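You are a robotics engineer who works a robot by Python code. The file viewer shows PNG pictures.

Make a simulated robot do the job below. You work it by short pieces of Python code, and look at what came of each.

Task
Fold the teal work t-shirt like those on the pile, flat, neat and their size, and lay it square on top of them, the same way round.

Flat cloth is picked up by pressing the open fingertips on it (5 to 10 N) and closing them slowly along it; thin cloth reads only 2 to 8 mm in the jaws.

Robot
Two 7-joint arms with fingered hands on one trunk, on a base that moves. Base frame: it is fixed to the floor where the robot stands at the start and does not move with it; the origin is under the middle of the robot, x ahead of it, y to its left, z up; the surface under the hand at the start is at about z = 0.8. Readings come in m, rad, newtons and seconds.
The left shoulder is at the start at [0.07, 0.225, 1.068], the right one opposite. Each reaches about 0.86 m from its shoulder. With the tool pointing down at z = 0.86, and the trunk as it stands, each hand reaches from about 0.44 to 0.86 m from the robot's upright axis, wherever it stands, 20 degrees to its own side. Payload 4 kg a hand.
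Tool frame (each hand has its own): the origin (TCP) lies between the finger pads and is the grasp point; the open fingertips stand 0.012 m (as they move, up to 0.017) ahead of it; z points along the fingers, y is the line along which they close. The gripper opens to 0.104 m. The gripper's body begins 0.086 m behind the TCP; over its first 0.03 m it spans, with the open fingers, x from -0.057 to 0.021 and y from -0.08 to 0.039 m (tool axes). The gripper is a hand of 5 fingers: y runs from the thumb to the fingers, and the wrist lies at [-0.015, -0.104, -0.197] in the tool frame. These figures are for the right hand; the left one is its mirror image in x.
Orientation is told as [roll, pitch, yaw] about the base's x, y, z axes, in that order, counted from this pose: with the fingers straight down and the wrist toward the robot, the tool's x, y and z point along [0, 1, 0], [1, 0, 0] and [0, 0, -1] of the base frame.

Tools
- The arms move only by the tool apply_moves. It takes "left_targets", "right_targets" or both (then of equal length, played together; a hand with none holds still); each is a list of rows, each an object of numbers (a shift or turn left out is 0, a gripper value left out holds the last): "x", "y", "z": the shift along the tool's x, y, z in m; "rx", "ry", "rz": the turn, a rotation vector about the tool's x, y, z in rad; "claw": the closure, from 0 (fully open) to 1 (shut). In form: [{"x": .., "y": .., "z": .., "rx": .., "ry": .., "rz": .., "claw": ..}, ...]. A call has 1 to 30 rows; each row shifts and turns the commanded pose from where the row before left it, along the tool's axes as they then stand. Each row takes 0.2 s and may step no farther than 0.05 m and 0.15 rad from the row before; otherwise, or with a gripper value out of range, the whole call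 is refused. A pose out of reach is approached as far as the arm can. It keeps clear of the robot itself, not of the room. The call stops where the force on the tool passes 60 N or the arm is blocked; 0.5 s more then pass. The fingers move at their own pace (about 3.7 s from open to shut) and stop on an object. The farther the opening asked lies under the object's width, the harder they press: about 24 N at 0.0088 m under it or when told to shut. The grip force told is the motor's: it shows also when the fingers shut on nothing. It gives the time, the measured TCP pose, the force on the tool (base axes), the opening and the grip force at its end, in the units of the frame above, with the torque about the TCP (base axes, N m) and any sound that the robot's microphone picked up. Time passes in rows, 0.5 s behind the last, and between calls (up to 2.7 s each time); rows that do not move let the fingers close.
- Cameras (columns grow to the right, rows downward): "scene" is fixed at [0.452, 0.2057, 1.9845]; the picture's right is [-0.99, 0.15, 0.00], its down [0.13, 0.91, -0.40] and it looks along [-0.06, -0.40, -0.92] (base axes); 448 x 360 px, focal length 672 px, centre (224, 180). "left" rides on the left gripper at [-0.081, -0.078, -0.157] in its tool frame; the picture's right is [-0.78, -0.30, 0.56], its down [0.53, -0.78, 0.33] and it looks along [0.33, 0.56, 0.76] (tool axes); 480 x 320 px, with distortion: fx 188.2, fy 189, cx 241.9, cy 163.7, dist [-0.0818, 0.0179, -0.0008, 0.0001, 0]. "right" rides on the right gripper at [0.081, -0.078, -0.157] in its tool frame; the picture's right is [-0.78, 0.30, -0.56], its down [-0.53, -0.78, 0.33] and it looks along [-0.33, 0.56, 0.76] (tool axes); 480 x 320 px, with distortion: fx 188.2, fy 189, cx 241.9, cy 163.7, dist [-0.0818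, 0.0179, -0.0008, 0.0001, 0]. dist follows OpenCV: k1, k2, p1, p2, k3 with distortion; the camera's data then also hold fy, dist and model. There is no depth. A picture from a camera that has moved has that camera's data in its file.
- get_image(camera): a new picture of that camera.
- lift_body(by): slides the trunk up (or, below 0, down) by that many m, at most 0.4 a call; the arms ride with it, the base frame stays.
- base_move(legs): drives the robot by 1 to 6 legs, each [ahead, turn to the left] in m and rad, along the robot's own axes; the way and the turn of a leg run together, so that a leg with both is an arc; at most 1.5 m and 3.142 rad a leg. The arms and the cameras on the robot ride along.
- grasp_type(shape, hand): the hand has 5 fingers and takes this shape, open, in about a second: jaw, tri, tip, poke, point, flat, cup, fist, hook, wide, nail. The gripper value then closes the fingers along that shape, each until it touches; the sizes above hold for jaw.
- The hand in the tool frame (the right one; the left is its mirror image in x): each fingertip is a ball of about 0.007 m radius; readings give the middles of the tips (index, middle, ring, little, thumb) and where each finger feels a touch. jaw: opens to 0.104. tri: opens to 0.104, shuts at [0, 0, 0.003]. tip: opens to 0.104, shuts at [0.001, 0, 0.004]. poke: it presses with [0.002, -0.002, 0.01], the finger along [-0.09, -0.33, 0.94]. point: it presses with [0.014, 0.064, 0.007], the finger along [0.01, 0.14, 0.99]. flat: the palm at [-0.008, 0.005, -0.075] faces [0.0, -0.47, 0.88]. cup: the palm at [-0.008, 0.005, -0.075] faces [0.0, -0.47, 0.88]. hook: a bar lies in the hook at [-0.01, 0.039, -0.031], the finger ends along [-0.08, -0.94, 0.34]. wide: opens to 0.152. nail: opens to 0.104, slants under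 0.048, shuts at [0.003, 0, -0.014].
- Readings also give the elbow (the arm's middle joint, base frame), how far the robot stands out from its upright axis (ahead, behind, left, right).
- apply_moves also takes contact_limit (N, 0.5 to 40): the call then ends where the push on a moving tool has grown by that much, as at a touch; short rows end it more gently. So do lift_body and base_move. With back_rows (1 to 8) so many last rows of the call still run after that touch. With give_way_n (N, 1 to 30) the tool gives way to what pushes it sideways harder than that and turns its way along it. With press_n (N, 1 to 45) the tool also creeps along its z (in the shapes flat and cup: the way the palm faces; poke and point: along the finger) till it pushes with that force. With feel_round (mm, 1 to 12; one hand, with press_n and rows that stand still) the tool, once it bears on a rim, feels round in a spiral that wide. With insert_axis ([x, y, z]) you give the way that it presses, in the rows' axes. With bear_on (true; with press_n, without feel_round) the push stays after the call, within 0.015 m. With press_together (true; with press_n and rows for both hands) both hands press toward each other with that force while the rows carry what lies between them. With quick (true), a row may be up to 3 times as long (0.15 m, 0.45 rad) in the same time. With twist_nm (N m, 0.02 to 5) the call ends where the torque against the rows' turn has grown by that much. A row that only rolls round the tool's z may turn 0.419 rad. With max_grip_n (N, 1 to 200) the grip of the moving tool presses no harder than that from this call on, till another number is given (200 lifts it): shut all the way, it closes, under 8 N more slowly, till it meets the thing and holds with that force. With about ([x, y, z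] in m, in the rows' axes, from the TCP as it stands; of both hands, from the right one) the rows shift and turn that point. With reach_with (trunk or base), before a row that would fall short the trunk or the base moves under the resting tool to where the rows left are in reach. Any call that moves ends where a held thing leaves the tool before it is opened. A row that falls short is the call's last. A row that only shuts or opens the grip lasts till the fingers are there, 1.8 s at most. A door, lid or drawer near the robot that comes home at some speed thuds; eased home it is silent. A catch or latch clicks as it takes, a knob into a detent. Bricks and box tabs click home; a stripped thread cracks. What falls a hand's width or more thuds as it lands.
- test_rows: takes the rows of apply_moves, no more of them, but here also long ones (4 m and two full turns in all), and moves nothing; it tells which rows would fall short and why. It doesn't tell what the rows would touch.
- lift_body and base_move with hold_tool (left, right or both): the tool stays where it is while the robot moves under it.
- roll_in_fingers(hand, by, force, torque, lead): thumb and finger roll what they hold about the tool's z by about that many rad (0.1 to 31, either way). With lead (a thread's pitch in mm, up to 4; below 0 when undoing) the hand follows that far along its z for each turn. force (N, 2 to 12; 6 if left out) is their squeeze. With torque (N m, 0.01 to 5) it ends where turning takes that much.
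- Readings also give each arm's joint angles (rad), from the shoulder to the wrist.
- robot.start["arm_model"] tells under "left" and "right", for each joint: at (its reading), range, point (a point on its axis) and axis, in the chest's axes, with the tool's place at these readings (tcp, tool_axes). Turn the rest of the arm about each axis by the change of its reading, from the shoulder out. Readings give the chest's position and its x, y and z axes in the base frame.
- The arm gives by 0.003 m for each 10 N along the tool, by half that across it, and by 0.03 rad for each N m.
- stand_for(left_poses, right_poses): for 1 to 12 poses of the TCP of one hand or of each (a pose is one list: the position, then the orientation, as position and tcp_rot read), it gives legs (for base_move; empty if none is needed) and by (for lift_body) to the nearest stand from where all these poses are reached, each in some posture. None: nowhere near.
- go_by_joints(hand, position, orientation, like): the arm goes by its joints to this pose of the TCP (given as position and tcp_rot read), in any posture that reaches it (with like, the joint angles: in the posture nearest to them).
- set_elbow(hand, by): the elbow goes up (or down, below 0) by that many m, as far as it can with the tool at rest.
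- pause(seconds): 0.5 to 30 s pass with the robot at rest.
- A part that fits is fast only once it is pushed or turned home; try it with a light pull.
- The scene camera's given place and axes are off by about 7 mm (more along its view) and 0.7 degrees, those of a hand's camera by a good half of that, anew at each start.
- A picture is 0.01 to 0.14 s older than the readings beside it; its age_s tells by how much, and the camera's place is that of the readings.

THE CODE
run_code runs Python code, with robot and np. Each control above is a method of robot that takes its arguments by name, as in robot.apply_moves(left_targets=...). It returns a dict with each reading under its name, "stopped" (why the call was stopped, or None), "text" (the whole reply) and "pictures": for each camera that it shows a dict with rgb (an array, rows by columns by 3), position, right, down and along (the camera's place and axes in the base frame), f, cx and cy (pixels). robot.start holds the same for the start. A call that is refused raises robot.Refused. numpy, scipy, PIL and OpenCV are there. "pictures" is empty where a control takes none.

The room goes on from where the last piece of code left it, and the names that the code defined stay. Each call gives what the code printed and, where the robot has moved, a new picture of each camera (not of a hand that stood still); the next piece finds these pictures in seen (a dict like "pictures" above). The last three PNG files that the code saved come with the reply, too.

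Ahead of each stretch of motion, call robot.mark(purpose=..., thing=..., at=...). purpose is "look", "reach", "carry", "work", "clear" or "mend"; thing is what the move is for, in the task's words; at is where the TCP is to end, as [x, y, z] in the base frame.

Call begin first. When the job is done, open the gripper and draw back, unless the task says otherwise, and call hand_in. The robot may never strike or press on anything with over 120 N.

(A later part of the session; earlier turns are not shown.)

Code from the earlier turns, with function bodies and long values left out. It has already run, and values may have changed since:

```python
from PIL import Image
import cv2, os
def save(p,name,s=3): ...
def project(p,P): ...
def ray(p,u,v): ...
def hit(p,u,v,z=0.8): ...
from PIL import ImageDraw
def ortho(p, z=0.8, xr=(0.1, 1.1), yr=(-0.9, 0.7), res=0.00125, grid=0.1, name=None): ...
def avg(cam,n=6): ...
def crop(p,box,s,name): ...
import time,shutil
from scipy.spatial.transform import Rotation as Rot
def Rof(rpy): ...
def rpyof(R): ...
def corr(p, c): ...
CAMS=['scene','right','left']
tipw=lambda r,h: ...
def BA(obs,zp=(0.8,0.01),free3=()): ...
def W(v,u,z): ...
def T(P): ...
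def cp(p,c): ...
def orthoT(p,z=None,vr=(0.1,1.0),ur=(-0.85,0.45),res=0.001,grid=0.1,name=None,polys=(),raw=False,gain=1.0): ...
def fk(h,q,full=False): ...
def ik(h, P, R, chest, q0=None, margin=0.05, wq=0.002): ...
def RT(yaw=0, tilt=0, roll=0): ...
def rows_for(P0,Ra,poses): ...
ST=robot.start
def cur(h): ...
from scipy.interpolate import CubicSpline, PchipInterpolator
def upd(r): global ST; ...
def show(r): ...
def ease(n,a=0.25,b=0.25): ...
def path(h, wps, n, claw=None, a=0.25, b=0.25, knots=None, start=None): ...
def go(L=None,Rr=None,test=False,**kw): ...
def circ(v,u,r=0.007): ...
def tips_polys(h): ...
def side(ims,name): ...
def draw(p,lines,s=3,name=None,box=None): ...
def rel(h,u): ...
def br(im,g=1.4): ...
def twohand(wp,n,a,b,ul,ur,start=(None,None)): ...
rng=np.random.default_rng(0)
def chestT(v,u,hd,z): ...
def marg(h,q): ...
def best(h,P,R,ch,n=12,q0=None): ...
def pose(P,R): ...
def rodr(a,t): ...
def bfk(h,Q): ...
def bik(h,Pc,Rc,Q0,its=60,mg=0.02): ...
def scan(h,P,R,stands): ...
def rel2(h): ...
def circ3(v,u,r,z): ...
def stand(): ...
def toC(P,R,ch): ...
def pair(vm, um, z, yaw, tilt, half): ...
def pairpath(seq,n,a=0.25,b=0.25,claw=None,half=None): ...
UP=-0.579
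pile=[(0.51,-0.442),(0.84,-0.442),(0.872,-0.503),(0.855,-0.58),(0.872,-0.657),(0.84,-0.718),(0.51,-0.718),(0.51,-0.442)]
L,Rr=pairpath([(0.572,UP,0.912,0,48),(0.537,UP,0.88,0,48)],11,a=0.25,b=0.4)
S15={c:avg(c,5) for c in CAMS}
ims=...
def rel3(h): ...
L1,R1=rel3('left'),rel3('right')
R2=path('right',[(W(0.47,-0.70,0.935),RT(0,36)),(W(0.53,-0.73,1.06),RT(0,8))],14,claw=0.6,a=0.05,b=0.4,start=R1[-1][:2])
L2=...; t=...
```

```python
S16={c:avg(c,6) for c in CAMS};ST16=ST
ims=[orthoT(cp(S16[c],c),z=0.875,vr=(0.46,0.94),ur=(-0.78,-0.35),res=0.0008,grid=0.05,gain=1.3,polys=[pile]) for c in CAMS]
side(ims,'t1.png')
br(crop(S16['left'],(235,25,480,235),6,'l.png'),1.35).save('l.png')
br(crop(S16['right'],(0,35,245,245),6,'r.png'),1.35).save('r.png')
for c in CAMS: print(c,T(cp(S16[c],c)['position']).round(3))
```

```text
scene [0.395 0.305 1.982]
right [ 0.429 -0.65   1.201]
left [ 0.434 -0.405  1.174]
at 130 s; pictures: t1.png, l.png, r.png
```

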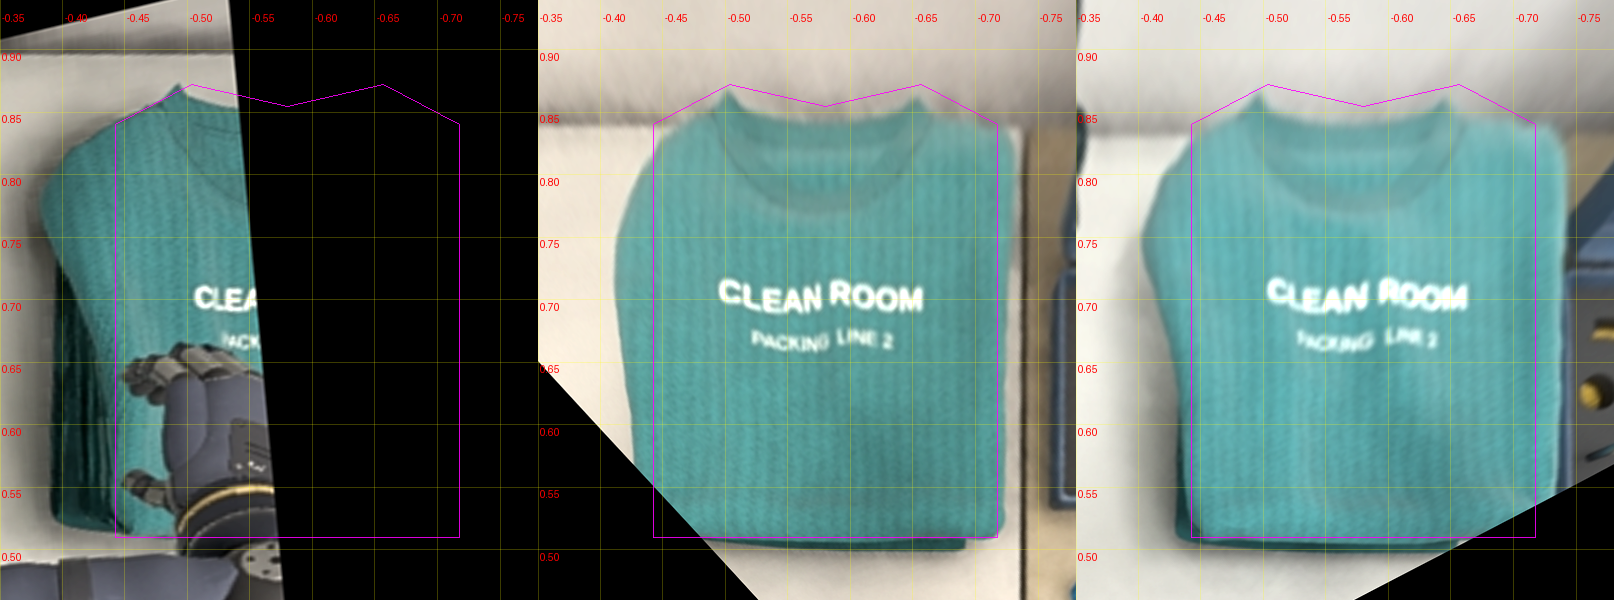

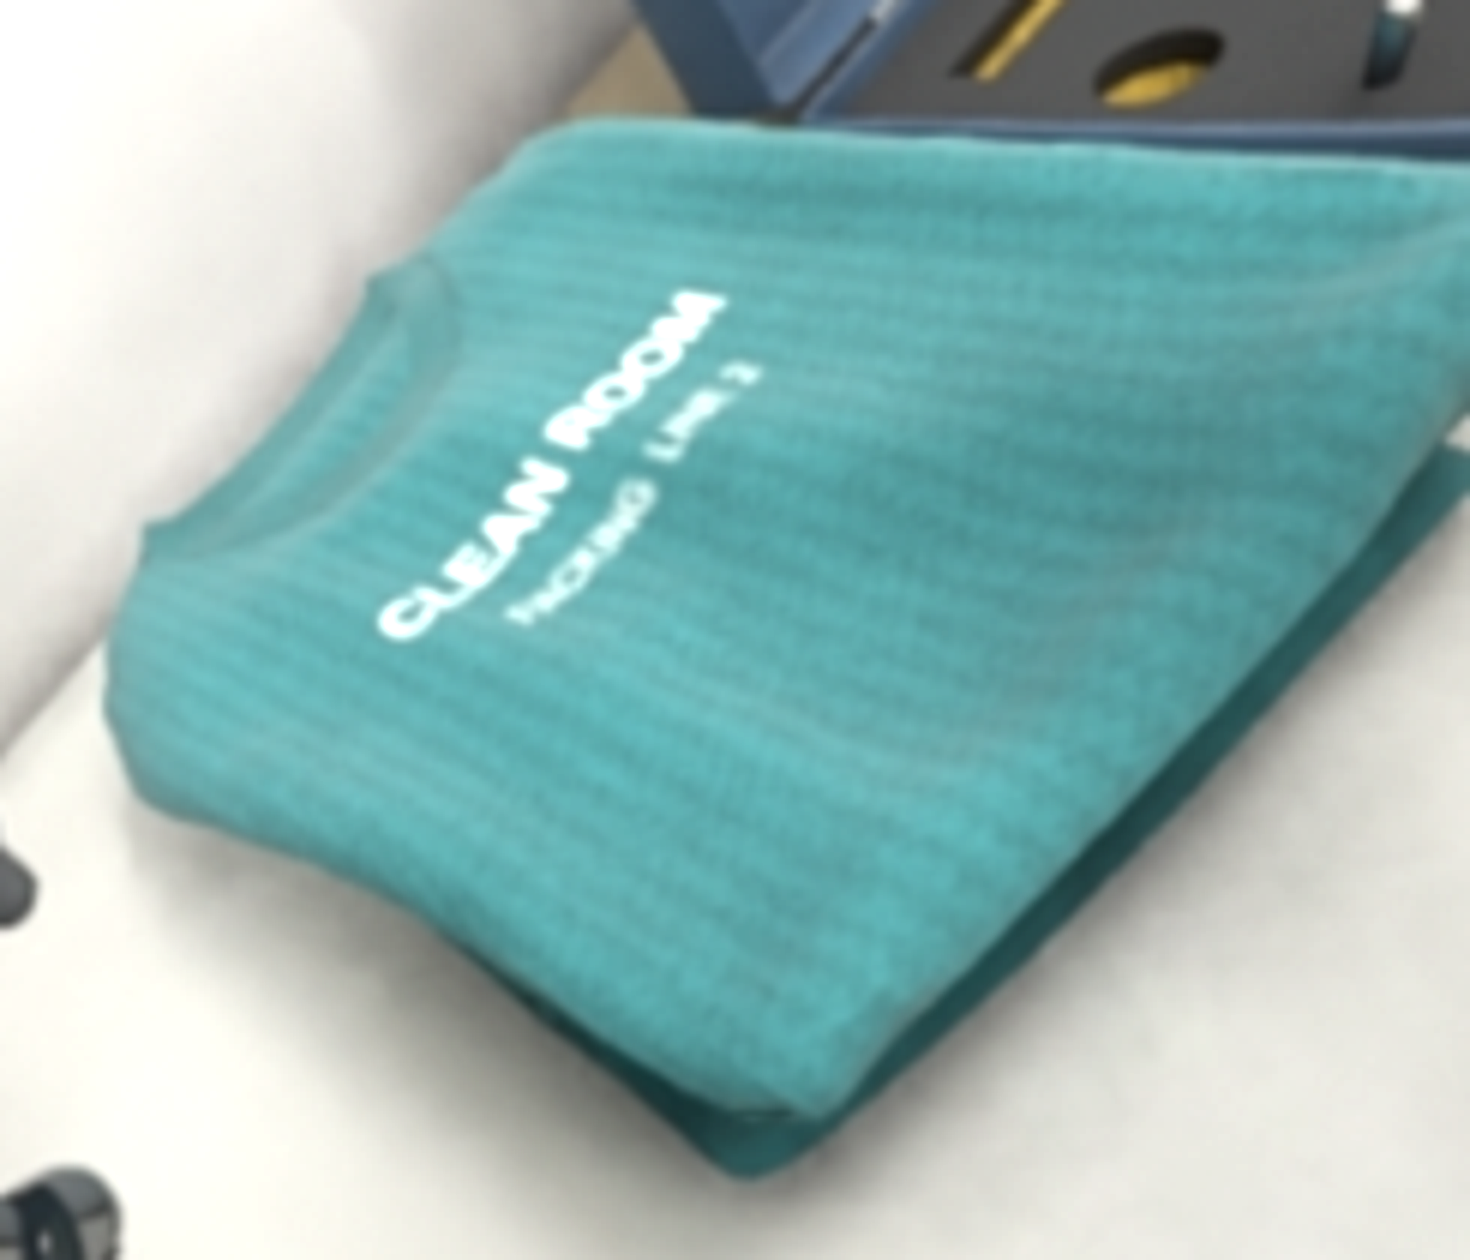

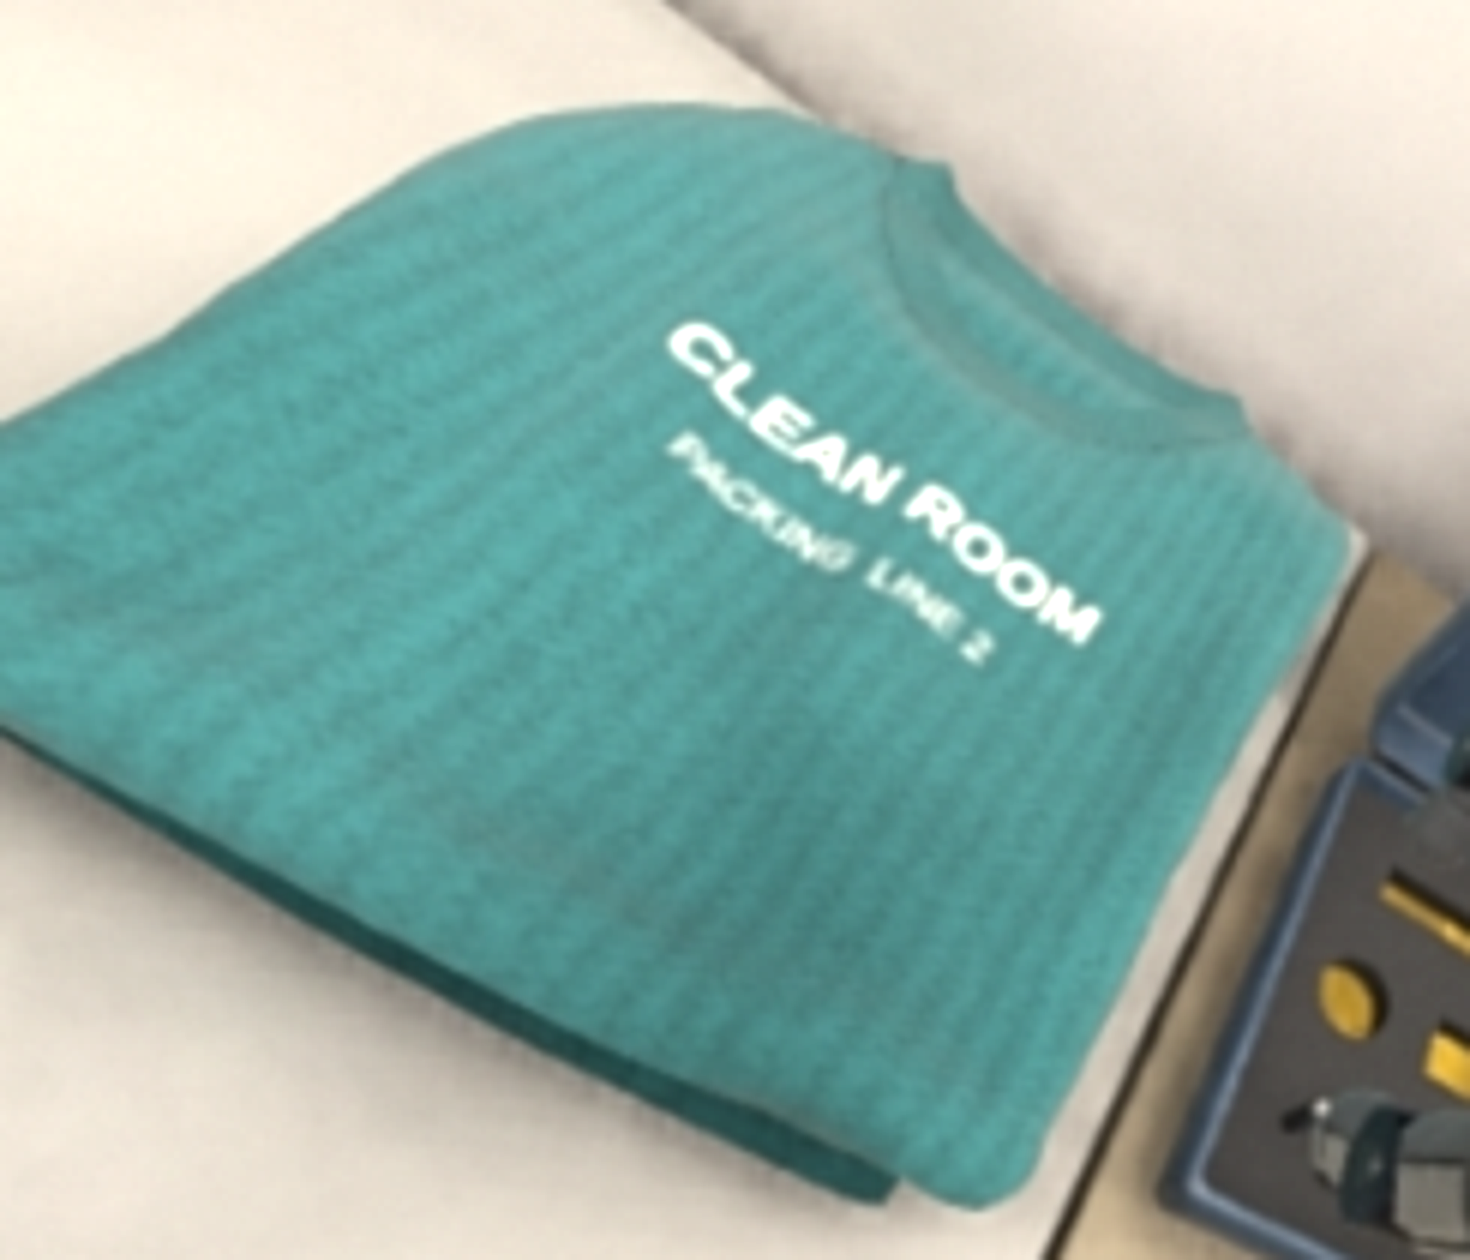

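```python
print([shutil.which(x) for x in ('gcc','cc','g++','clang')])
def edge_u(p,c,v,z):
    us_=np.arange(-0.34,-0.52,-0.0005)
    uv=project(p,W(np.full_like(us_,v),us_,np.full_like(us_,z)))
    px=cv2.remap(p['rgb'],(uv[:,0]-0.5).astype(np.float32)[None],(uv[:,1]-0.5).astype(np.float32)[None],cv2.INTER_LINEAR)[0].astype(float)
    teal=((px[:,1]-px[:,0])/(px[:,1]+8)>0.2)&(px[:,1]>62)
    k=np.where(teal)[0]
    return us_[k[0]] if len(k) else np.nan
zs=[0.83,0.84,0.85,0.86,0.87,0.88,0.89]
for v in (0.58,0.66,0.70,0.74,0.78,0.81,0.83):
    print('v',v)
    for c in CAMS: print('  ',c.ljust(6),np.round([edge_u(cp(S16[c],c),c,v,z) for z in zs],3))
# height of the top from the print, left against right camera
pl,pr=cp(S16['left'],'left'),cp(S16['right'],'right')
def hmap(pa,pb,vr,ur,zs,win=25):
    sc=[]
    for z in zs:
        a=orthoT(pa,z=z,vr=vr,ur=ur,res=0.001,raw=True).astype(np.float32).mean(2);b=orthoT(pb,z=z,vr=vr,ur=ur,res=0.001,raw=True).astype(np.float32).mean(2)
        a=cv2.GaussianBlur(a,(0,0),1.3);b=cv2.GaussianBlur(b,(0,0),1.3)
        f=lambda x:cv2.blur(x,(win,win))
        a-=cv2.GaussianBlur(a,(0,0),8);b-=cv2.GaussianBlur(b,(0,0),8)
        sc.append(f(a*b)/np.sqrt(f(a*a)*f(b*b)+1e-6))
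    sc=np.array(sc);return np.array(zs)[sc.argmax(0)],sc.max(0)
H,Q_=hmap(pl,pr,(0.5,0.88),(-0.74,-0.40),np.arange(0.85,0.905,0.002))
for v in (0.78,0.70,0.67): print(v,[(u,round(float(H[int((0.88-v)*1000),int((-0.40-u)*1000)]),3),round(float(Q_[int((0.88-v)*1000),int((-0.40-u)*1000)]),1)) for u in (-0.5,-0.53,-0.56,-0.59,-0.62,-0.65)])
```

```text
[None, None, None, None]
v 0.58
   scene  [-0.462 -0.462 -0.455 -0.448 -0.442 -0.435 -0.428]
   right  [-0.403 -0.406 -0.411 -0.417 -0.424 -0.431 -0.437]
   left   [-0.44  -0.439 -0.438 -0.437 -0.436 -0.434 -0.433]
v 0.66
   scene  [-0.46  -0.451 -0.445 -0.438 -0.431 -0.424 -0.416]
   right  [-0.39  -0.396 -0.403 -0.409 -0.415 -0.421 -0.428]
   left   [-0.435 -0.433 -0.431 -0.429 -0.427 -0.425 -0.422]
v 0.7
   scene  [-0.446 -0.438 -0.431 -0.423 -0.416 -0.409 -0.402]
   right  [-0.385 -0.391 -0.398 -0.404 -0.411 -0.417 -0.424]
   left   [-0.428 -0.425 -0.423 -0.42  -0.417 -0.414 -0.412]
v 0.74
   scene  [-0.43  -0.421 -0.413 -0.406 -0.397 -0.39  -0.382]
   right  [-0.381 -0.388 -0.395 -0.403 -0.41  -0.419 -0.428]
   left   [-0.417 -0.415 -0.412 -0.409 -0.406 -0.405 -0.407]
v 0.78
   scene  [-0.412 -0.405 -0.398 -0.392 -0.386 -0.38  -0.375]
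   right  [-0.382 -0.39  -0.4   -0.41  -0.421 -0.432 -0.444]
   left   [-0.406 -0.405 -0.406 -0.41  -0.414 -0.417 -0.422]
v 0.81
   scene  [-0.417 -0.412 -0.408 -0.405 -0.401 -0.397 -0.393]
   right  [-0.389 -0.4   -0.41  -0.422 -0.436 -0.449 -0.465]
   left   [-0.409 -0.413 -0.417 -0.42  -0.428 -0.437 -0.448]
v 0.83
   scene  [-0.43  -0.426 -0.423 -0.423 -0.424 -0.423 -0.421]
   right  [-0.396 -0.408 -0.421 -0.435 -0.448 -0.469 -0.498]
   left   [-0.416 -0.42  -0.425 -0.436 -0.443 -0.46  -0.481]
0.78 [(-0.5, 0.878, 0.6), (-0.53, 0.876, 0.9), (-0.56, 0.896, 0.7), (-0.59, 0.902, 0.8), (-0.62, 0.876, 0.8), (-0.65, 0.88, 0.7)]
0.7 [(-0.5, 0.886, 1.0), (-0.53, 0.878, 0.9), (-0.56, 0.878, 0.9), (-0.59, 0.886, 0.9), (-0.62, 0.882, 0.9), (-0.65, 0.88, 1.0)]
0.67 [(-0.5, 0.886, 0.9), (-0.53, 0.882, 0.9), (-0.56, 0.876, 1.0), (-0.59, 0.886, 0.9), (-0.62, 0.884, 0.9), (-0.65, 0.882, 1.0)]
at 130 s; pictures: none, as the robot has not moved
```

```python
def seg_cp(P,A,B):
    d=B-A;t=np.clip(((P-A)*d).sum(-1)/((d*d).sum(-1)+1e-12),0,1);return t,A+t[...,None]*d
class Rod:
    def __init__(s,l=0.028,ky=25,mu=0.6,muf=1.0):
        s.h=0.007;s.mu=mu;s.muf=muf;s.B=9.8*l**3;s.ky=ky
        c=np.array([(0.27,0.009),(0.06,0.009),(0.02,0.015),(-0.01,0.011),(-0.028,-0.003),(-0.033,-0.016),(-0.024,-0.023),(-0.013,-0.013),(-0.004,0.001),(0.015,0.003),(0.135,0.003)])
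        k=np.r_[0,np.cumsum(np.linalg.norm(np.diff(c,axis=0),axis=1))];f=PchipInterpolator(k,c)(np.linspace(0,k[-1],3000))
        a=np.r_[0,np.cumsum(np.linalg.norm(np.diff(f,axis=0),axis=1))];q=np.arange(0,a[-1],s.h)
        s.X=np.stack([np.interp(q,a,f[:,0]),np.interp(q,a,f[:,1])],1);s.V=np.zeros_like(s.X);s.N=len(q)
        th=s.ang();s.t0=th-np.clip(th,-ky*s.h,ky*s.h);s.x0=s.X[0].copy()
    def ang(s):
        e=np.diff(s.X,axis=0);return np.arctan2(e[:-1,0]*e[1:,1]-e[:-1,1]*e[1:,0],(e[:-1]*e[1:]).sum(1))
    def run(s,Tt,cap=lambda t:[],dt=4e-4):
        kc=1.0e6
        def fr(fn,n,vr,mu):
            vt=vr-(vr*n).sum(1)[:,None]*n;sp=np.linalg.norm(vt,axis=1)+1e-9
            fn=np.maximum(fn-300*(vr*n).sum(1)*(fn>0),0)
            return fn[:,None]*n-vt/sp[:,None]*np.minimum(mu*fn,sp*0.5/dt)[:,None]
        for it in range(int(Tt/dt)):
            X,V=s.X,s.V;t=it*dt
            if it%40==0:
                D=np.linalg.norm(X[:,None]-(X[:-1]+X[1:])[None]/2,axis=2);I,J=np.where((D<0.011)&(np.abs(np.arange(s.N)[:,None]-np.arange(s.N-1)[None]-0.5)>2))
            F=np.zeros_like(X);F[:,1]-=9.8;F-=12*V
            e=np.diff(X,axis=0);ln=np.linalg.norm(e,axis=1);u=e/ln[:,None]
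            f=(1.2e6*(ln-s.h)+200*(np.diff(V,axis=0)*u).sum(1))[:,None]*u;F[:-1]+=f;F[1:]-=f
            th=s.ang();el=np.clip(th-s.t0,-s.ky*s.h,s.ky*s.h);s.t0+=0.02*((th-el)-s.t0);M=s.B*(th-s.t0)/s.h**2
            nn=np.stack([-u[:,1],u[:,0]],1)/ln[:,None]
            a=M[:,None]*nn[:-1];b=M[:,None]*nn[1:];F[:-2]-=a;F[1:-1]+=a+b;F[2:]-=b
            C=np.stack([np.maximum(X[:,0],0.007),np.minimum(X[:,1],-0.007)],1);d=X-C;dd=np.linalg.norm(d,axis=1)+1e-9
            F+=fr(kc*np.maximum(0.009-dd,0),d/dd[:,None],V,s.mu)
            if len(I):
                tt,Cp=seg_cp(X[I],X[J],X[J+1]);d=X[I]-Cp;dd=np.linalg.norm(d,axis=1)+1e-9
                g=0.35*fr(kc*np.maximum(0.0045-dd,0),d/dd[:,None],V[I]-(V[J]*(1-tt[:,None])+V[J+1]*tt[:,None]),s.mu)
                np.add.at(F,I,g);np.add.at(F,J,-g*(1-tt[:,None]));np.add.at(F,J+1,-g*tt[:,None])
            for (A,Bq,rad),(A2,_,_) in zip(cap(t),cap(t+dt)):
                tt,Cp=seg_cp(X,A,Bq);d=X-Cp;dd=np.linalg.norm(d,axis=1)+1e-9
                F+=fr(kc*np.maximum(rad+0.002-dd,0),d/dd[:,None],V-(A2-A)/dt,s.muf)
            V+=F*dt;V[0]=0;X+=V*dt
import copy
def capath(wps,ang,rad=0.008,ln=0.09):
    w=np.array(wps,float);d=np.array([-np.cos(np.radians(ang)),np.sin(np.radians(ang))])*ln
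    return lambda t:[(lambda A:(A,A+d,rad))(np.array([np.interp(t,w[:,0],w[:,1]),np.interp(t,w[:,0],w[:,2])]))]
def plot(rows,name):
    Wd,Hd=300,150;im=Image.new('RGB',(Wd*max(len(r) for r in rows),Hd*len(rows)),'white');d=ImageDraw.Draw(im)
    for i,r in enumerate(rows):
        for j,(X,cs,lab) in enumerate(r):
            f=lambda p:(j*Wd+(min(p[0],0.15)+0.07)*1300,i*Hd+95-p[1]*1300)
            d.rectangle([f((0,0)),f((0.15,-0.04))],fill=(210,210,210));d.line([f(p) for p in X],fill=(0,120,110),width=3)
            for A,Bq,rad in cs: d.line([f(A),f(A+(Bq-A)*0.4)],fill=(200,60,60),width=int(rad*2600))
            d.text((j*Wd+3,i*Hd+3),lab,fill='black')
    im.save(name)
def trial(base,wps,ang,lab):
    s=copy.deepcopy(base);cap=capath(wps,ang);out=[]
    for a,b in zip(wps[:-1],wps[1:]):
        s.run(b[0]-a[0],lambda t:cap(t+a[0]));out.append((s.X.copy(),cap(b[0]),f'{lab} xmin {s.X[:,0].min():.3f} top {s.X[:,1].max():.3f} tip {s.X[-1,0]:.3f}'))
    return out
t0=time.time();b1=Rod();b1.run(0.5);print(time.time()-t0,b1.X[:,0].min(),b1.X[:,1].min())
rows=[[(b1.X.copy(),[],'start')]]
rows.append(trial(b1,[(0,-0.048,-0.017),(0.4,-0.02,0.0),(0.7,0.005,0.012),(1.1,0.035,0.013),(1.8,-0.055,0.012)],0,'A'))
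rows.append(trial(b1,[(0,-0.046,-0.035),(0.4,-0.025,-0.012),(0.7,-0.008,0.010),(1.1,0.04,0.012),(1.8,-0.055,0.012)],90,'B'))
rows.append(trial(b1,[(0,-0.042,-0.026),(0.4,-0.018,-0.004),(0.7,0.0,0.012),(1.1,0.04,0.013),(1.8,-0.055,0.012)],40,'C'))
plot(rows,'t1.png');print(time.time()-t0)
```

```text
0.18334484100341797 -0.020786067114926626 -0.03954811151755185
2.9079229831695557
at 130 s; pictures: t1.png
```

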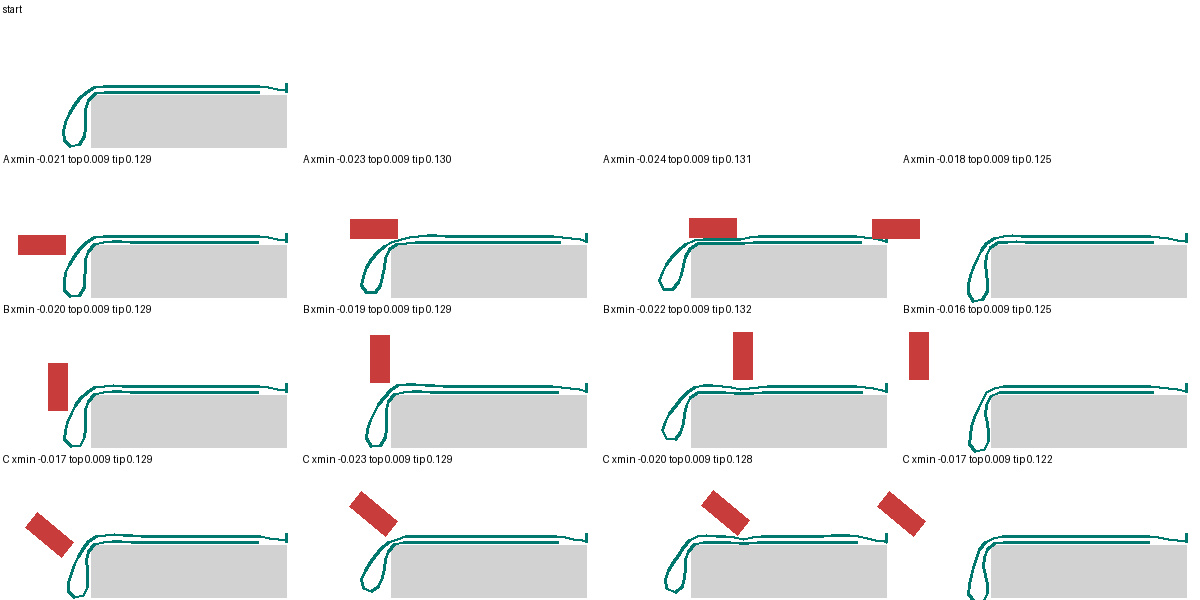

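```python
def mk(l,ky,mu=0.6):
    b=Rod(l,ky,mu);b.run(0.5);return b
bs={k:mk(*k) for k in ((0.03,120),(0.036,45),(0.042,22))}
for k,b in bs.items(): print(k,b.X[:,0].min().round(3),b.X[:,1].min().round(3),b.X[:,1].max().round(3))
rows=[]
for k in ((0.036,45),(0.042,22)):
    b=bs[k];i=b.X[:,0].argmin();xa,ya=b.X[i]
    st=[(b.X.copy(),[],f'start {k}')]
    rows.append(st+trial(b,[(0,xa-0.014,ya-0.006),(0.4,-0.022,-0.002),(0.7,0.0,0.012),(1.1,0.035,0.013),(1.8,-0.055,0.012)],0,'A'))
    rows.append(st+trial(b,[(0,xa-0.012,ya-0.02),(0.4,-0.028,-0.012),(0.7,-0.012,0.010),(1.1,0.04,0.012),(1.8,-0.055,0.012)],90,'B'))
    rows.append(st+trial(b,[(0,xa-0.008,ya-0.022),(0.4,-0.02,-0.008),(0.7,-0.006,0.011),(1.1,0.04,0.012),(1.8,-0.055,0.012)],50,'C'))
plot(rows,'t1.png')
```

```text
(0.03, 120) -0.035 -0.027 0.009
(0.036, 45) -0.036 -0.029 0.009
(0.042, 22) -0.035 -0.03 0.009
at 130 s; pictures: t1.png
```

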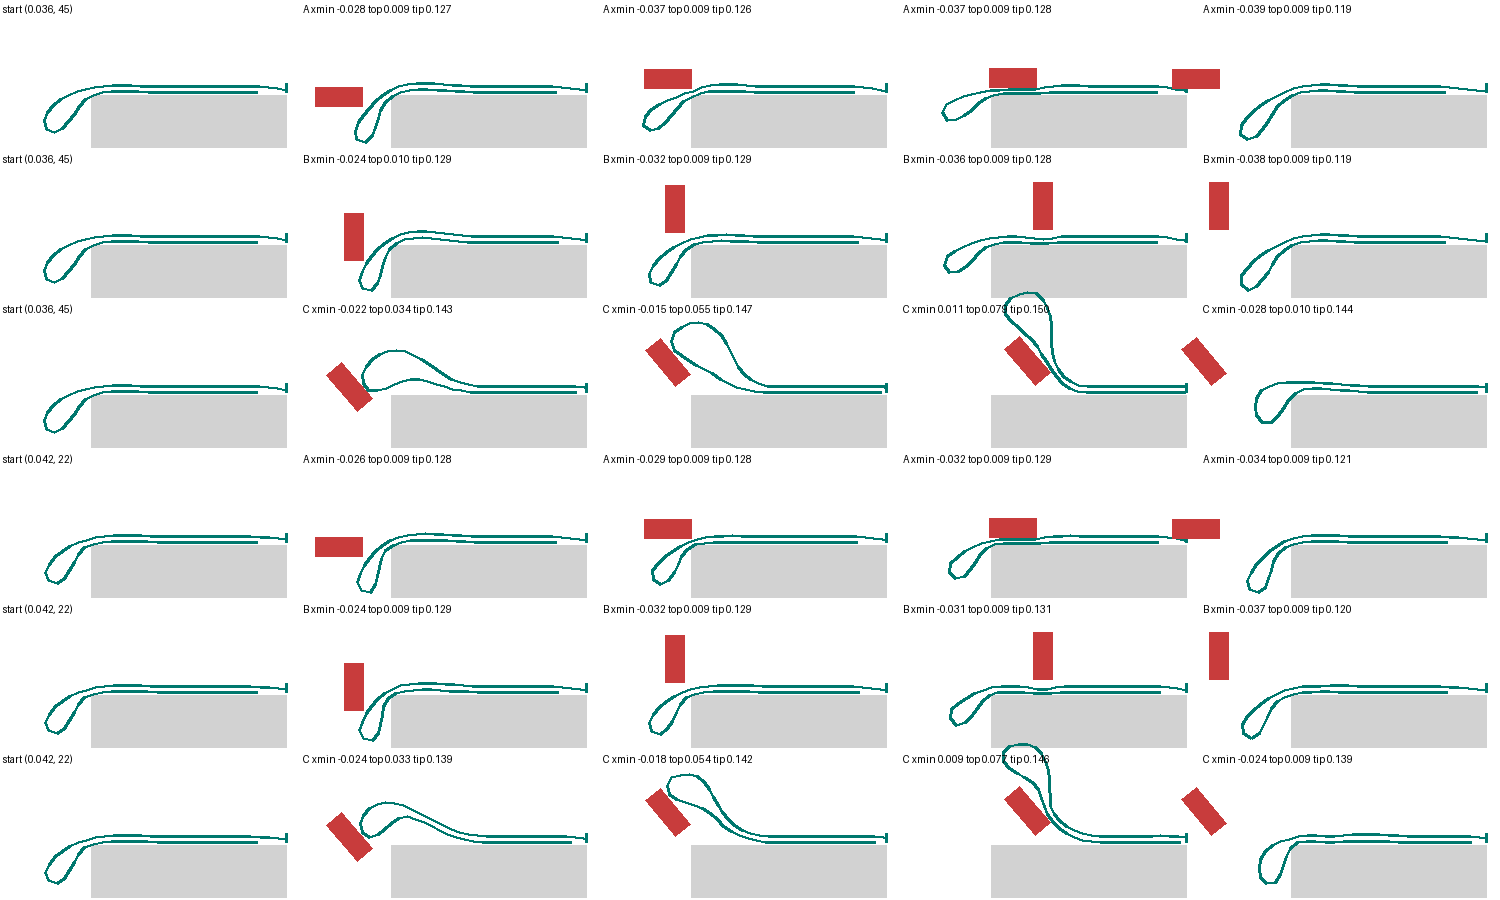

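```python
bs2=[mk(0.03,120,0.5),mk(0.036,45,0.7),mk(0.042,22,0.6)]
def capath2(w,rad=0.008,ln=0.09):
    def f(t):
        A=np.array([np.interp(t,w[:,0],w[:,1]),np.interp(t,w[:,0],w[:,2])]);a=np.radians(np.interp(t,w[:,0],w[:,3]))
        return [(A,A+np.array([-np.cos(a),np.sin(a)])*ln,rad)]
    return f
def legal(w):
    cap=capath2(w);pen=0
    for t in np.linspace(0,w[-1,0],40):
        A,Bq,_=cap(t)[0];P=np.linspace(A,Bq,12)
        d=np.linalg.norm(P-np.stack([np.maximum(P[:,0],0),np.minimum(P[:,1],0)],1),axis=1)
        pen=max(pen,0.010-d.min(),-0.048-A[1])
    return pen
def mkw(x):
    a=x[8];w=[(0,-0.075,x[1],a),(0.25,x[0],x[1],a),(0.65,x[2],x[3],a+x[9]),(1.05,x[4],x[5],a+x[10]),(1.4,x[6],x[7],a+x[10]),(1.7,-0.06,x[11],a+x[10])]
    return np.array(w)
def score(x,bases):
    w=mkw(x);pen=legal(w)
    if pen>0: return 0.08+pen,None
    J=[]
    for b in bases:
        s=copy.deepcopy(b);s.run(1.85,capath2(w));X=s.X
        if not np.isfinite(X).all(): return 0.1,None
        J.append(max(0,-X[:,0].min()-0.003)+0.5*max(0,-X[:,1].min())+0.7*max(0,X[:,1].max()-0.022))
    return float(np.mean(J)),np.round(J,3)
mean=np.array([-0.042,-0.04,-0.012,0.008,0.04,0.014,0.0,0.013,70,0,0,-0.01]);sd=np.array([0.005,0.006,0.008,0.008,0.025,0.008,0.015,0.008,25,12,20,0.02])
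POP=[]
def gen(n,tmax):
    global mean,sd
    t0=time.time();pop=[]
    while len(pop)<n and time.time()-t0<tmax:
        x=mean+sd*rng.normal(size=12)
        if legal(mkw(x))>0: continue
        j,js=score(x,bs2);pop.append((j,x,js))
    POP.extend(pop);el=sorted(POP,key=lambda p:p[0])[:8];E=np.array([e[1] for e in el])
    mean=E.mean(0);sd=0.5*sd+0.5*E.std(0)
    print(len(pop),[round(e[0],3) for e in el],el[0][2],mean.round(3))
gen(40,100)
```

```text
34 [0.033, 0.036, 0.038, 0.04, 0.04, 0.041, 0.042, 0.045] [0.048 0.038 0.015] [-0.042 -0.042 -0.014  0.018  0.036  0.021  0.003  0.018 56.091 -0.464 10.738  0.007]
at 130 s; pictures: none, as the robot has not moved
```

```python
gen(40,100)
```

```text
35 [0.014, 0.02, 0.028, 0.031, 0.033, 0.036, 0.038, 0.038] [0.027 0.006 0.01 ] [-0.042 -0.043 -0.01   0.019  0.039  0.02  -0.     0.016 61.361 -4.054 12.047  0.006]
at 130 s; pictures: none, as the robot has not moved
```

```python
gen(40,100)
def film(x,bases,name):
    w=mkw(x);cap=capath2(w);rows=[]
    for b in bases:
        s=copy.deepcopy(b);out=[];ts=[0,0.45,0.65,1.05,1.4,1.9]
        for a,c in zip(ts[:-1],ts[1:]):
            s.run(c-a,lambda t:cap(t+a));out.append((s.X.copy(),cap(c),f'xmin {s.X[:,0].min():.3f} top {s.X[:,1].max():.3f} tip {s.X[-1,0]:.3f}'))
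        rows.append(out)
    return rows
bb=sorted(POP,key=lambda p:p[0])
for b in bb[:4]: print(round(b[0],3),b[2],mkw(b[1])[1:,1:].round(3).tolist())
plot(film(bb[0][1],bs2,None)+film(bb[1][1],bs2[1:2],None),'t1.png')
```

```text
36 [0.014, 0.015, 0.016, 0.016, 0.02, 0.026, 0.028, 0.028] [0.027 0.006 0.01 ] [-0.041 -0.044 -0.01   0.02   0.053  0.019 -0.004  0.017 56.416 -4.873 14.549  0.011]
0.014 [0.027 0.006 0.01 ] [[-0.041, -0.041, 62.35], [-0.012, 0.025, 58.568], [0.044, 0.011, 79.087], [-0.008, 0.012, 79.087], [-0.06, -0.003, 79.087]]
0.015 [0.009 0.013 0.024] [[-0.044, -0.045, 49.517], [-0.009, 0.021, 37.739], [0.099, 0.02, 60.431], [0.016, 0.012, 60.431], [-0.06, 0.01, 60.431]]
0.016 [0.015 0.015 0.017] [[-0.036, -0.044, 51.512], [-0.012, 0.026, 46.036], [0.065, 0.016, 77.864], [0.013, 0.022, 77.864], [-0.06, 0.02, 77.864]]
0.016 [0.015 0.016 0.017] [[-0.037, -0.048, 47.935], [-0.018, 0.017, 57.804], [0.071, 0.019, 77.953], [-0.021, 0.02, 77.953], [-0.06, 0.029, 77.953]]
at 130 s; pictures: t1.png
```

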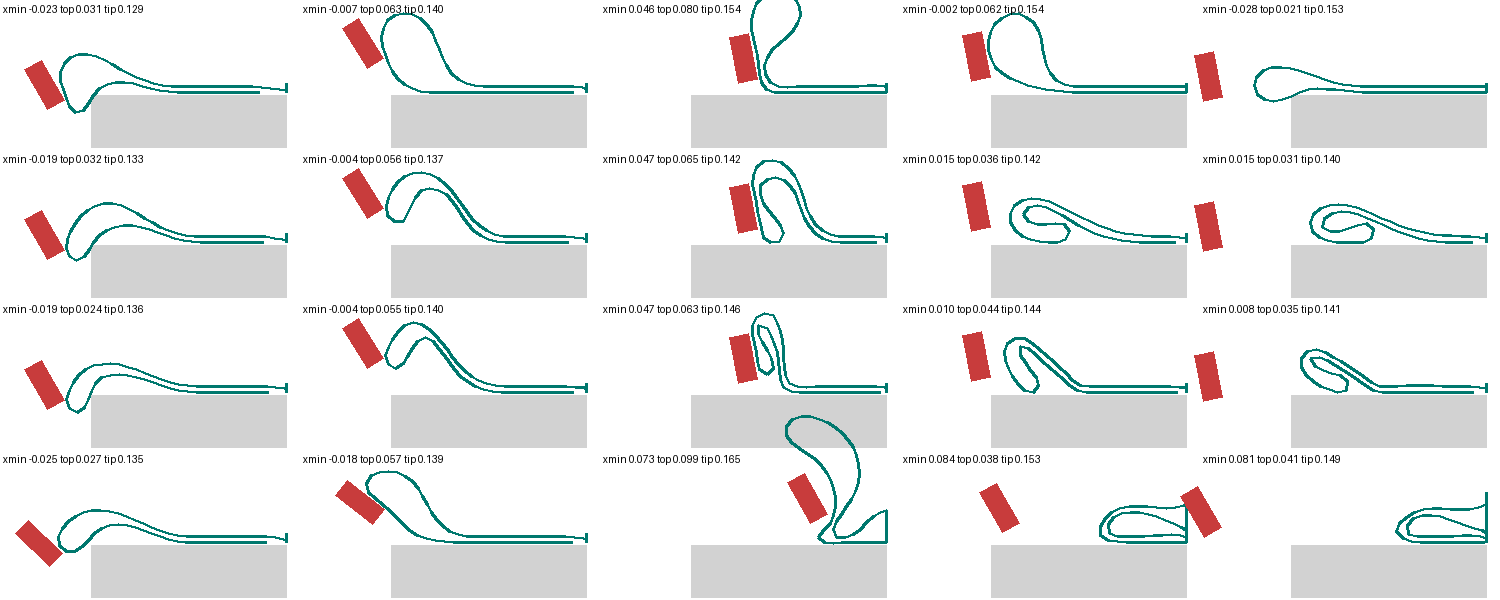

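```python
robot.mark(purpose='mend',thing='teal work t-shirt: tuck in the bulging left shoulder',at=W(0.76,-0.37,0.85).tolist())
r=upd(robot.grasp_type(shape='flat',hand='left'));show(r);print(r['left_fingertips'])
FT=np.array(r['left_fingertips'])
FD=np.array([0,0.88,0.47]);FD/=np.linalg.norm(FD)
def flatpose(v,u,z,pitch,yaw,roll=0,ref=None):
    # ref point (between index, middle, ring tips) at (v,u,z); pitch: fingers below level
    ref=FT[:3].mean(0) if ref is None else ref
    R=RT(yaw,28.1-pitch)
    n=R@np.array([0,-0.47,0.88]);R=Rot.from_rotvec(n/np.linalg.norm(n)*np.radians(roll)).as_matrix()@R
    return W(v,u,z)-R@ref,R
s=stand()
for yaw in (-90,-80,-70):
  for pitch in (55,70):
    for roll in (0,12,-12):
        P,R_=flatpose(0.765,-0.40,0.828,pitch,yaw,roll);P2,R2_=flatpose(0.765,-0.47,0.88,pitch+10,yaw,roll)
        sts=[s,(s[0],s[1],s[2]-10,s[3]),(s[0],s[1],s[2]-18,s[3])]
        print(yaw,pitch,roll,scan('left',P,R_,sts).round(2),scan('left',P2,R2_,sts).round(2),T(P+FT[:4]@R_.T)[:,2].round(3))
```

```text
stopped None t 130.7 chest [-0.0879, -0.3604, 1.1347]
left vuz [ 0.5595 -0.3604  1.041 ] rpy [  0.2 -10.  -33.9] F [-1.9  1.7 -0.7] w 0.0958 g 0.1 q [1.246, 0.557, -0.902, 2.035, 0.778, -1.689, 0.902]
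right vuz [ 0.5301 -0.7306  1.0586] rpy [ -0.1  -8.  -13.8] F [-1.6 -0.1 -0.2] w 0.0385 g 0.0 q [1.056, 0.887, -0.517, 1.916, 0.988, -1.595, 0.492]
[[-0.0111, 0.0926, -0.02], [0.0111, 0.1025, -0.0147], [0.031, 0.0936, -0.02], [0.0543, 0.0725, -0.0316], [-0.046, 0.053, -0.045]]
-90 55 0 [-0.03  0.09  0.64] [-0.05 -0.02  0.09] [0.831 0.822 0.831 0.851]
-90 55 12 [-0.07 -0.04 -0.02] [-0.09 -0.06 -0.04] [0.835 0.822 0.827 0.843]
-90 55 -12 [0.43 0.74 0.75] [-0.02  0.55  0.54] [0.827 0.822 0.834 0.858]
-90 70 0 [-0.04 -0.01  0.45] [-0.08 -0.06 -0.02] [0.832 0.821 0.831 0.854]
-90 70 12 [-0.08 -0.05 -0.03] [-0.11 -0.08 -0.06] [0.836 0.821 0.827 0.845]
-90 70 -12 [-0.01  0.57  0.57] [-0.04 -0.01  0.39] [0.827 0.821 0.835 0.862]
-80 55 0 [-0.02  0.49  0.61] [-0.05 -0.02  0.37] [0.831 0.822 0.831 0.851]
-80 55 12 [-0.06 -0.03 -0.01] [-0.08 -0.06 -0.03] [0.835 0.822 0.827 0.843]
-80 55 -12 [0.6  0.74 0.74] [-0.01  0.52  0.52] [0.827 0.822 0.834 0.858]
-80 70 0 [-0.04 -0.01  0.43] [-0.08 -0.05 -0.03] [0.832 0.821 0.831 0.854]
-80 70 12 [-0.08 -0.06 -0.02] [-0.11 -0.08 -0.06] [0.836 0.821 0.827 0.845]
-80 70 -12 [-0.01  0.54  0.53] [-0.04 -0.01  0.35] [0.827 0.821 0.835 0.862]
-70 55 0 [-0.01  0.62  0.64] [-0.04 -0.01  0.41] [0.831 0.822 0.831 0.851]
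-70 55 12 [-0.04 -0.01  0.39] [-0.07 -0.04 -0.02] [0.835 0.822 0.827 0.843]
-70 55 -12 [0.63 0.72 0.72] [-0.01  0.5   0.49] [0.827 0.822 0.834 0.858]
-70 70 0 [-0.04 -0.01  0.43] [-0.08 -0.05 -0.02] [0.832 0.821 0.831 0.854]
-70 70 12 [-0.07 -0.04 -0.02] [-0.11 -0.08 -0.05] [0.836 0.821 0.827 0.845]
-70 70 -12 [-0.01  0.51  0.5 ] [-0.05 -0.02  0.3 ] [0.827 0.821 0.835 0.862]
at 131 s; pictures: scene, left
```

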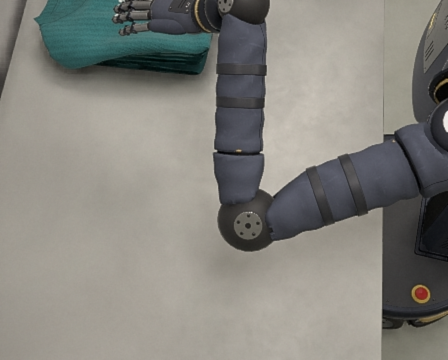

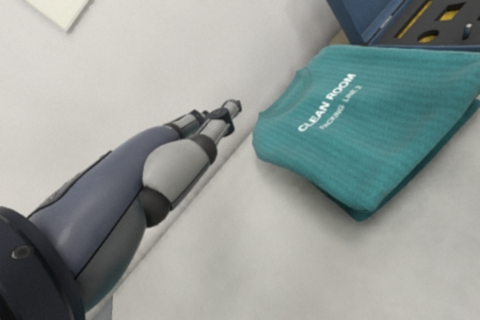

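```python
FP=lambda v,u,z,pitch=56,yaw=-82,roll=-13:flatpose(v,u,z,pitch,yaw,roll)
L=path('left',[flatpose(0.74,-0.36,0.94,45,-62,-8),FP(0.775,-0.352,0.865),FP(0.777,-0.362,0.823)],16,a=0.25,b=0.35)
for P,R_,_ in L[1::2]:
    tp=T(P+FT@R_.T);print(tp[1].round(3),'thumb',tp[4].round(3),'little',tp[3].round(3))
nxt=[FP(0.777,-0.397,0.823),FP(0.777,-0.424,0.888),FP(0.777,-0.475,0.888)]
t=robot.test_rows(left_targets=rows_for(*cur('left'),L+nxt));print(t['text'])
t=go(L,test=True)
```

```text
[ 0.662 -0.382  1.067] thumb [ 0.591 -0.416  1.089] little [ 0.648 -0.33   1.08 ]
[ 0.687 -0.376  1.037] thumb [ 0.614 -0.401  1.061] little [ 0.682 -0.324  1.055]
[ 0.714 -0.37   0.995] thumb [ 0.639 -0.384  1.025] little [ 0.72  -0.32   1.019]
[ 0.737 -0.365  0.951] thumb [ 0.663 -0.37   0.986] little [ 0.754 -0.32   0.979]
[ 0.762 -0.359  0.909] thumb [ 0.69  -0.355  0.946] little [ 0.787 -0.322  0.941]
[ 0.778 -0.355  0.863] thumb [ 0.707 -0.344  0.901] little [ 0.809 -0.326  0.899]
[ 0.78  -0.363  0.825] thumb [ 0.709 -0.351  0.863] little [ 0.811 -0.335  0.861]
[ 0.78  -0.365  0.817] thumb [ 0.709 -0.354  0.855] little [ 0.811 -0.337  0.854]
left hand would fall short: row 19 (row 19: joint 4 at its end (1 is at the shoulder); short by 0.026 m and 0.0 rad; no clear posture reaches the last pose from here; it does with the base 0.1 m ahead and 0.0 to the left; it does with the tool turned by [0.052, -0.471, -0.227] rad about the base axes; with reach_with the robot looks for a place from which the rows are in reach)
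left fingertips at the last pose, as now bent (base frame): [[0.618, -0.646, 0.887], [0.641, -0.653, 0.883], [0.661, -0.647, 0.894], [0.678, -0.632, 0.919], [0.576, -0.625, 0.921]]
every row is in reach
left 
left_targets max step 0.0278 0.115
at 131 s; pictures: scene
```

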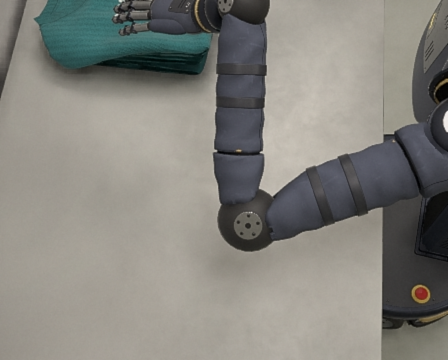

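```python
r=upd(robot.base_move(legs=[[0.0,float(np.radians(-15.0))]]));show(r);print(stand())
FP=lambda v,u,z,pitch=57,yaw=-84,roll=-10:flatpose(v,u,z,pitch,yaw,roll)
L=path('left',[flatpose(0.73,-0.40,0.98,40,-66,-6),FP(0.772,-0.352,0.88),FP(0.777,-0.362,0.823)],17,a=0.25,b=0.35)
ok=True
for P,R_,_ in L:
    tp=T(P+FT@R_.T)
    for p in tp:
        if p[1]<-0.385 and p[2]<0.915: ok=False
print('clear of the shirt',ok)
nxt=[FP(0.777,-0.397,0.823),FP(0.777,-0.424,0.888),FP(0.777,-0.48,0.888)]
t=robot.test_rows(left_targets=rows_for(*cur('left'),L+nxt));print(t['text'])
if ok and 'every row is in reach' in t['text']:
    r=go(L);print(T(tipw(r,'left')).round(3),T(np.array(r['left_elbow'])))
```

```text
stopped None t 132.3 chest [-0.0883, -0.3608, 1.1347]
left vuz [ 0.5431 -0.5049  1.0415] rpy [  0.3 -10.  -48.9] F [ 0.4  2.1 -1.2] w 0.0 g 0.0 q [1.246, 0.557, -0.902, 2.035, 0.78, -1.689, 0.902]
right vuz [ 0.4191 -0.8554  1.0591] rpy [  0.   -8.  -28.8] F [-1.6  0.  -1.6] w 0.0385 g 0.1 q [1.058, 0.887, -0.517, 1.915, 0.988, -1.595, 0.49]
(np.float64(0.0016083073021896206), np.float64(-0.3714444014218302), np.float64(-23.15180752084468), np.float64(1.1347))
clear of the shirt True
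every row is in reach
left fingertips at the last pose, as now bent (base frame): [[0.616, -0.651, 0.888], [0.64, -0.663, 0.883], [0.66, -0.659, 0.895], [0.68, -0.642, 0.918], [0.583, -0.631, 0.923]]
stopped None t 136.0 chest [-0.0877, -0.3603, 1.1347]
left vuz [ 0.7448 -0.2729  0.8503] rpy [  9.2  28.1 -88.3] F [1.2 0.5 1.3] w 0.0 g 0.1 q [1.206, 0.668, -1.002, 0.979, 1.148, -1.471, -0.773]
right vuz [ 0.4196 -0.8547  1.0592] rpy [ -0.1  -8.  -28.7] F [-3.   0.3 -0.7] w 0.0385 g 0.0 q [1.056, 0.885, -0.517, 1.915, 0.988, -1.595, 0.49]
[[ 0.755 -0.365  0.824]
 [ 0.78  -0.37   0.819]
 [ 0.799 -0.362  0.829]
 [ 0.814 -0.34   0.852]
 [ 0.717 -0.352  0.858]] [ 0.46486752 -0.11598358  1.049     ]
at 136 s; pictures: scene, right, left
```

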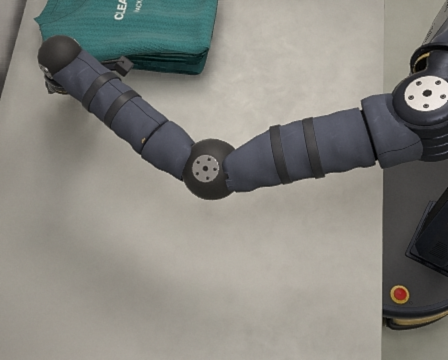

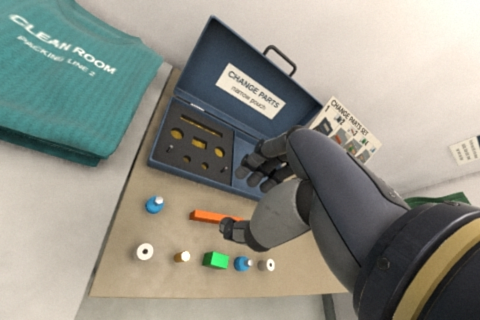

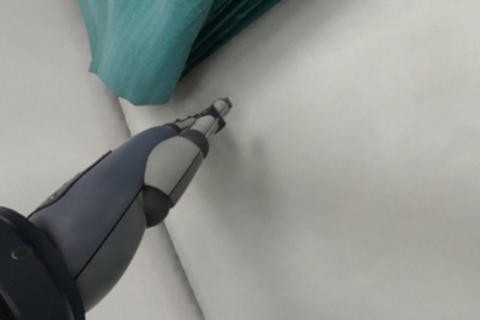

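```python
S17={'left':avg('left',6)};ST17=ST
pl=cp(S17['left'],'left');print(T(pl['position']).round(3))
def sideview(p,u,vr=(0.6,0.92),zr=(0.79,0.93),res=0.0004,gain=1.6):
    vs=np.arange(vr[1],vr[0],-res);zs=np.arange(zr[1],zr[0],-res);Zg,Vg=np.meshgrid(zs,vs,indexing='ij')
    uv=project(p,W(Vg,np.full_like(Vg,u),Zg))
    out=cv2.remap(p['rgb'],(uv[...,0]-0.5).astype(np.float32),(uv[...,1]-0.5).astype(np.float32),cv2.INTER_CUBIC)
    im=br(Image.fromarray(out),gain);d=ImageDraw.Draw(im,'RGBA')
    for z in np.arange(0.8,zr[1],0.02): d.line([(0,(zr[1]-z)/res),(im.width,(zr[1]-z)/res)],fill=(255,255,0,70));d.text((2,(zr[1]-z)/res),f'{z:.2f}',fill='red')
    for v in np.arange(np.ceil(vr[0]*20)/20,vr[1],0.05): d.line([((vr[1]-v)/res,0),((vr[1]-v)/res,im.height)],fill=(255,255,0,70));d.text(((vr[1]-v)/res,2),f'{v:.2f}',fill='red')
    return im
side([sideview(pl,-0.41),sideview(pl,-0.438)],'t1.png')
br(crop(S17['left'],(60,0,300,160),6,'l.png'),1.6).save('l.png')
```

```text
[ 0.64  -0.297  1.005]
at 136 s; pictures: t1.png, l.png
```

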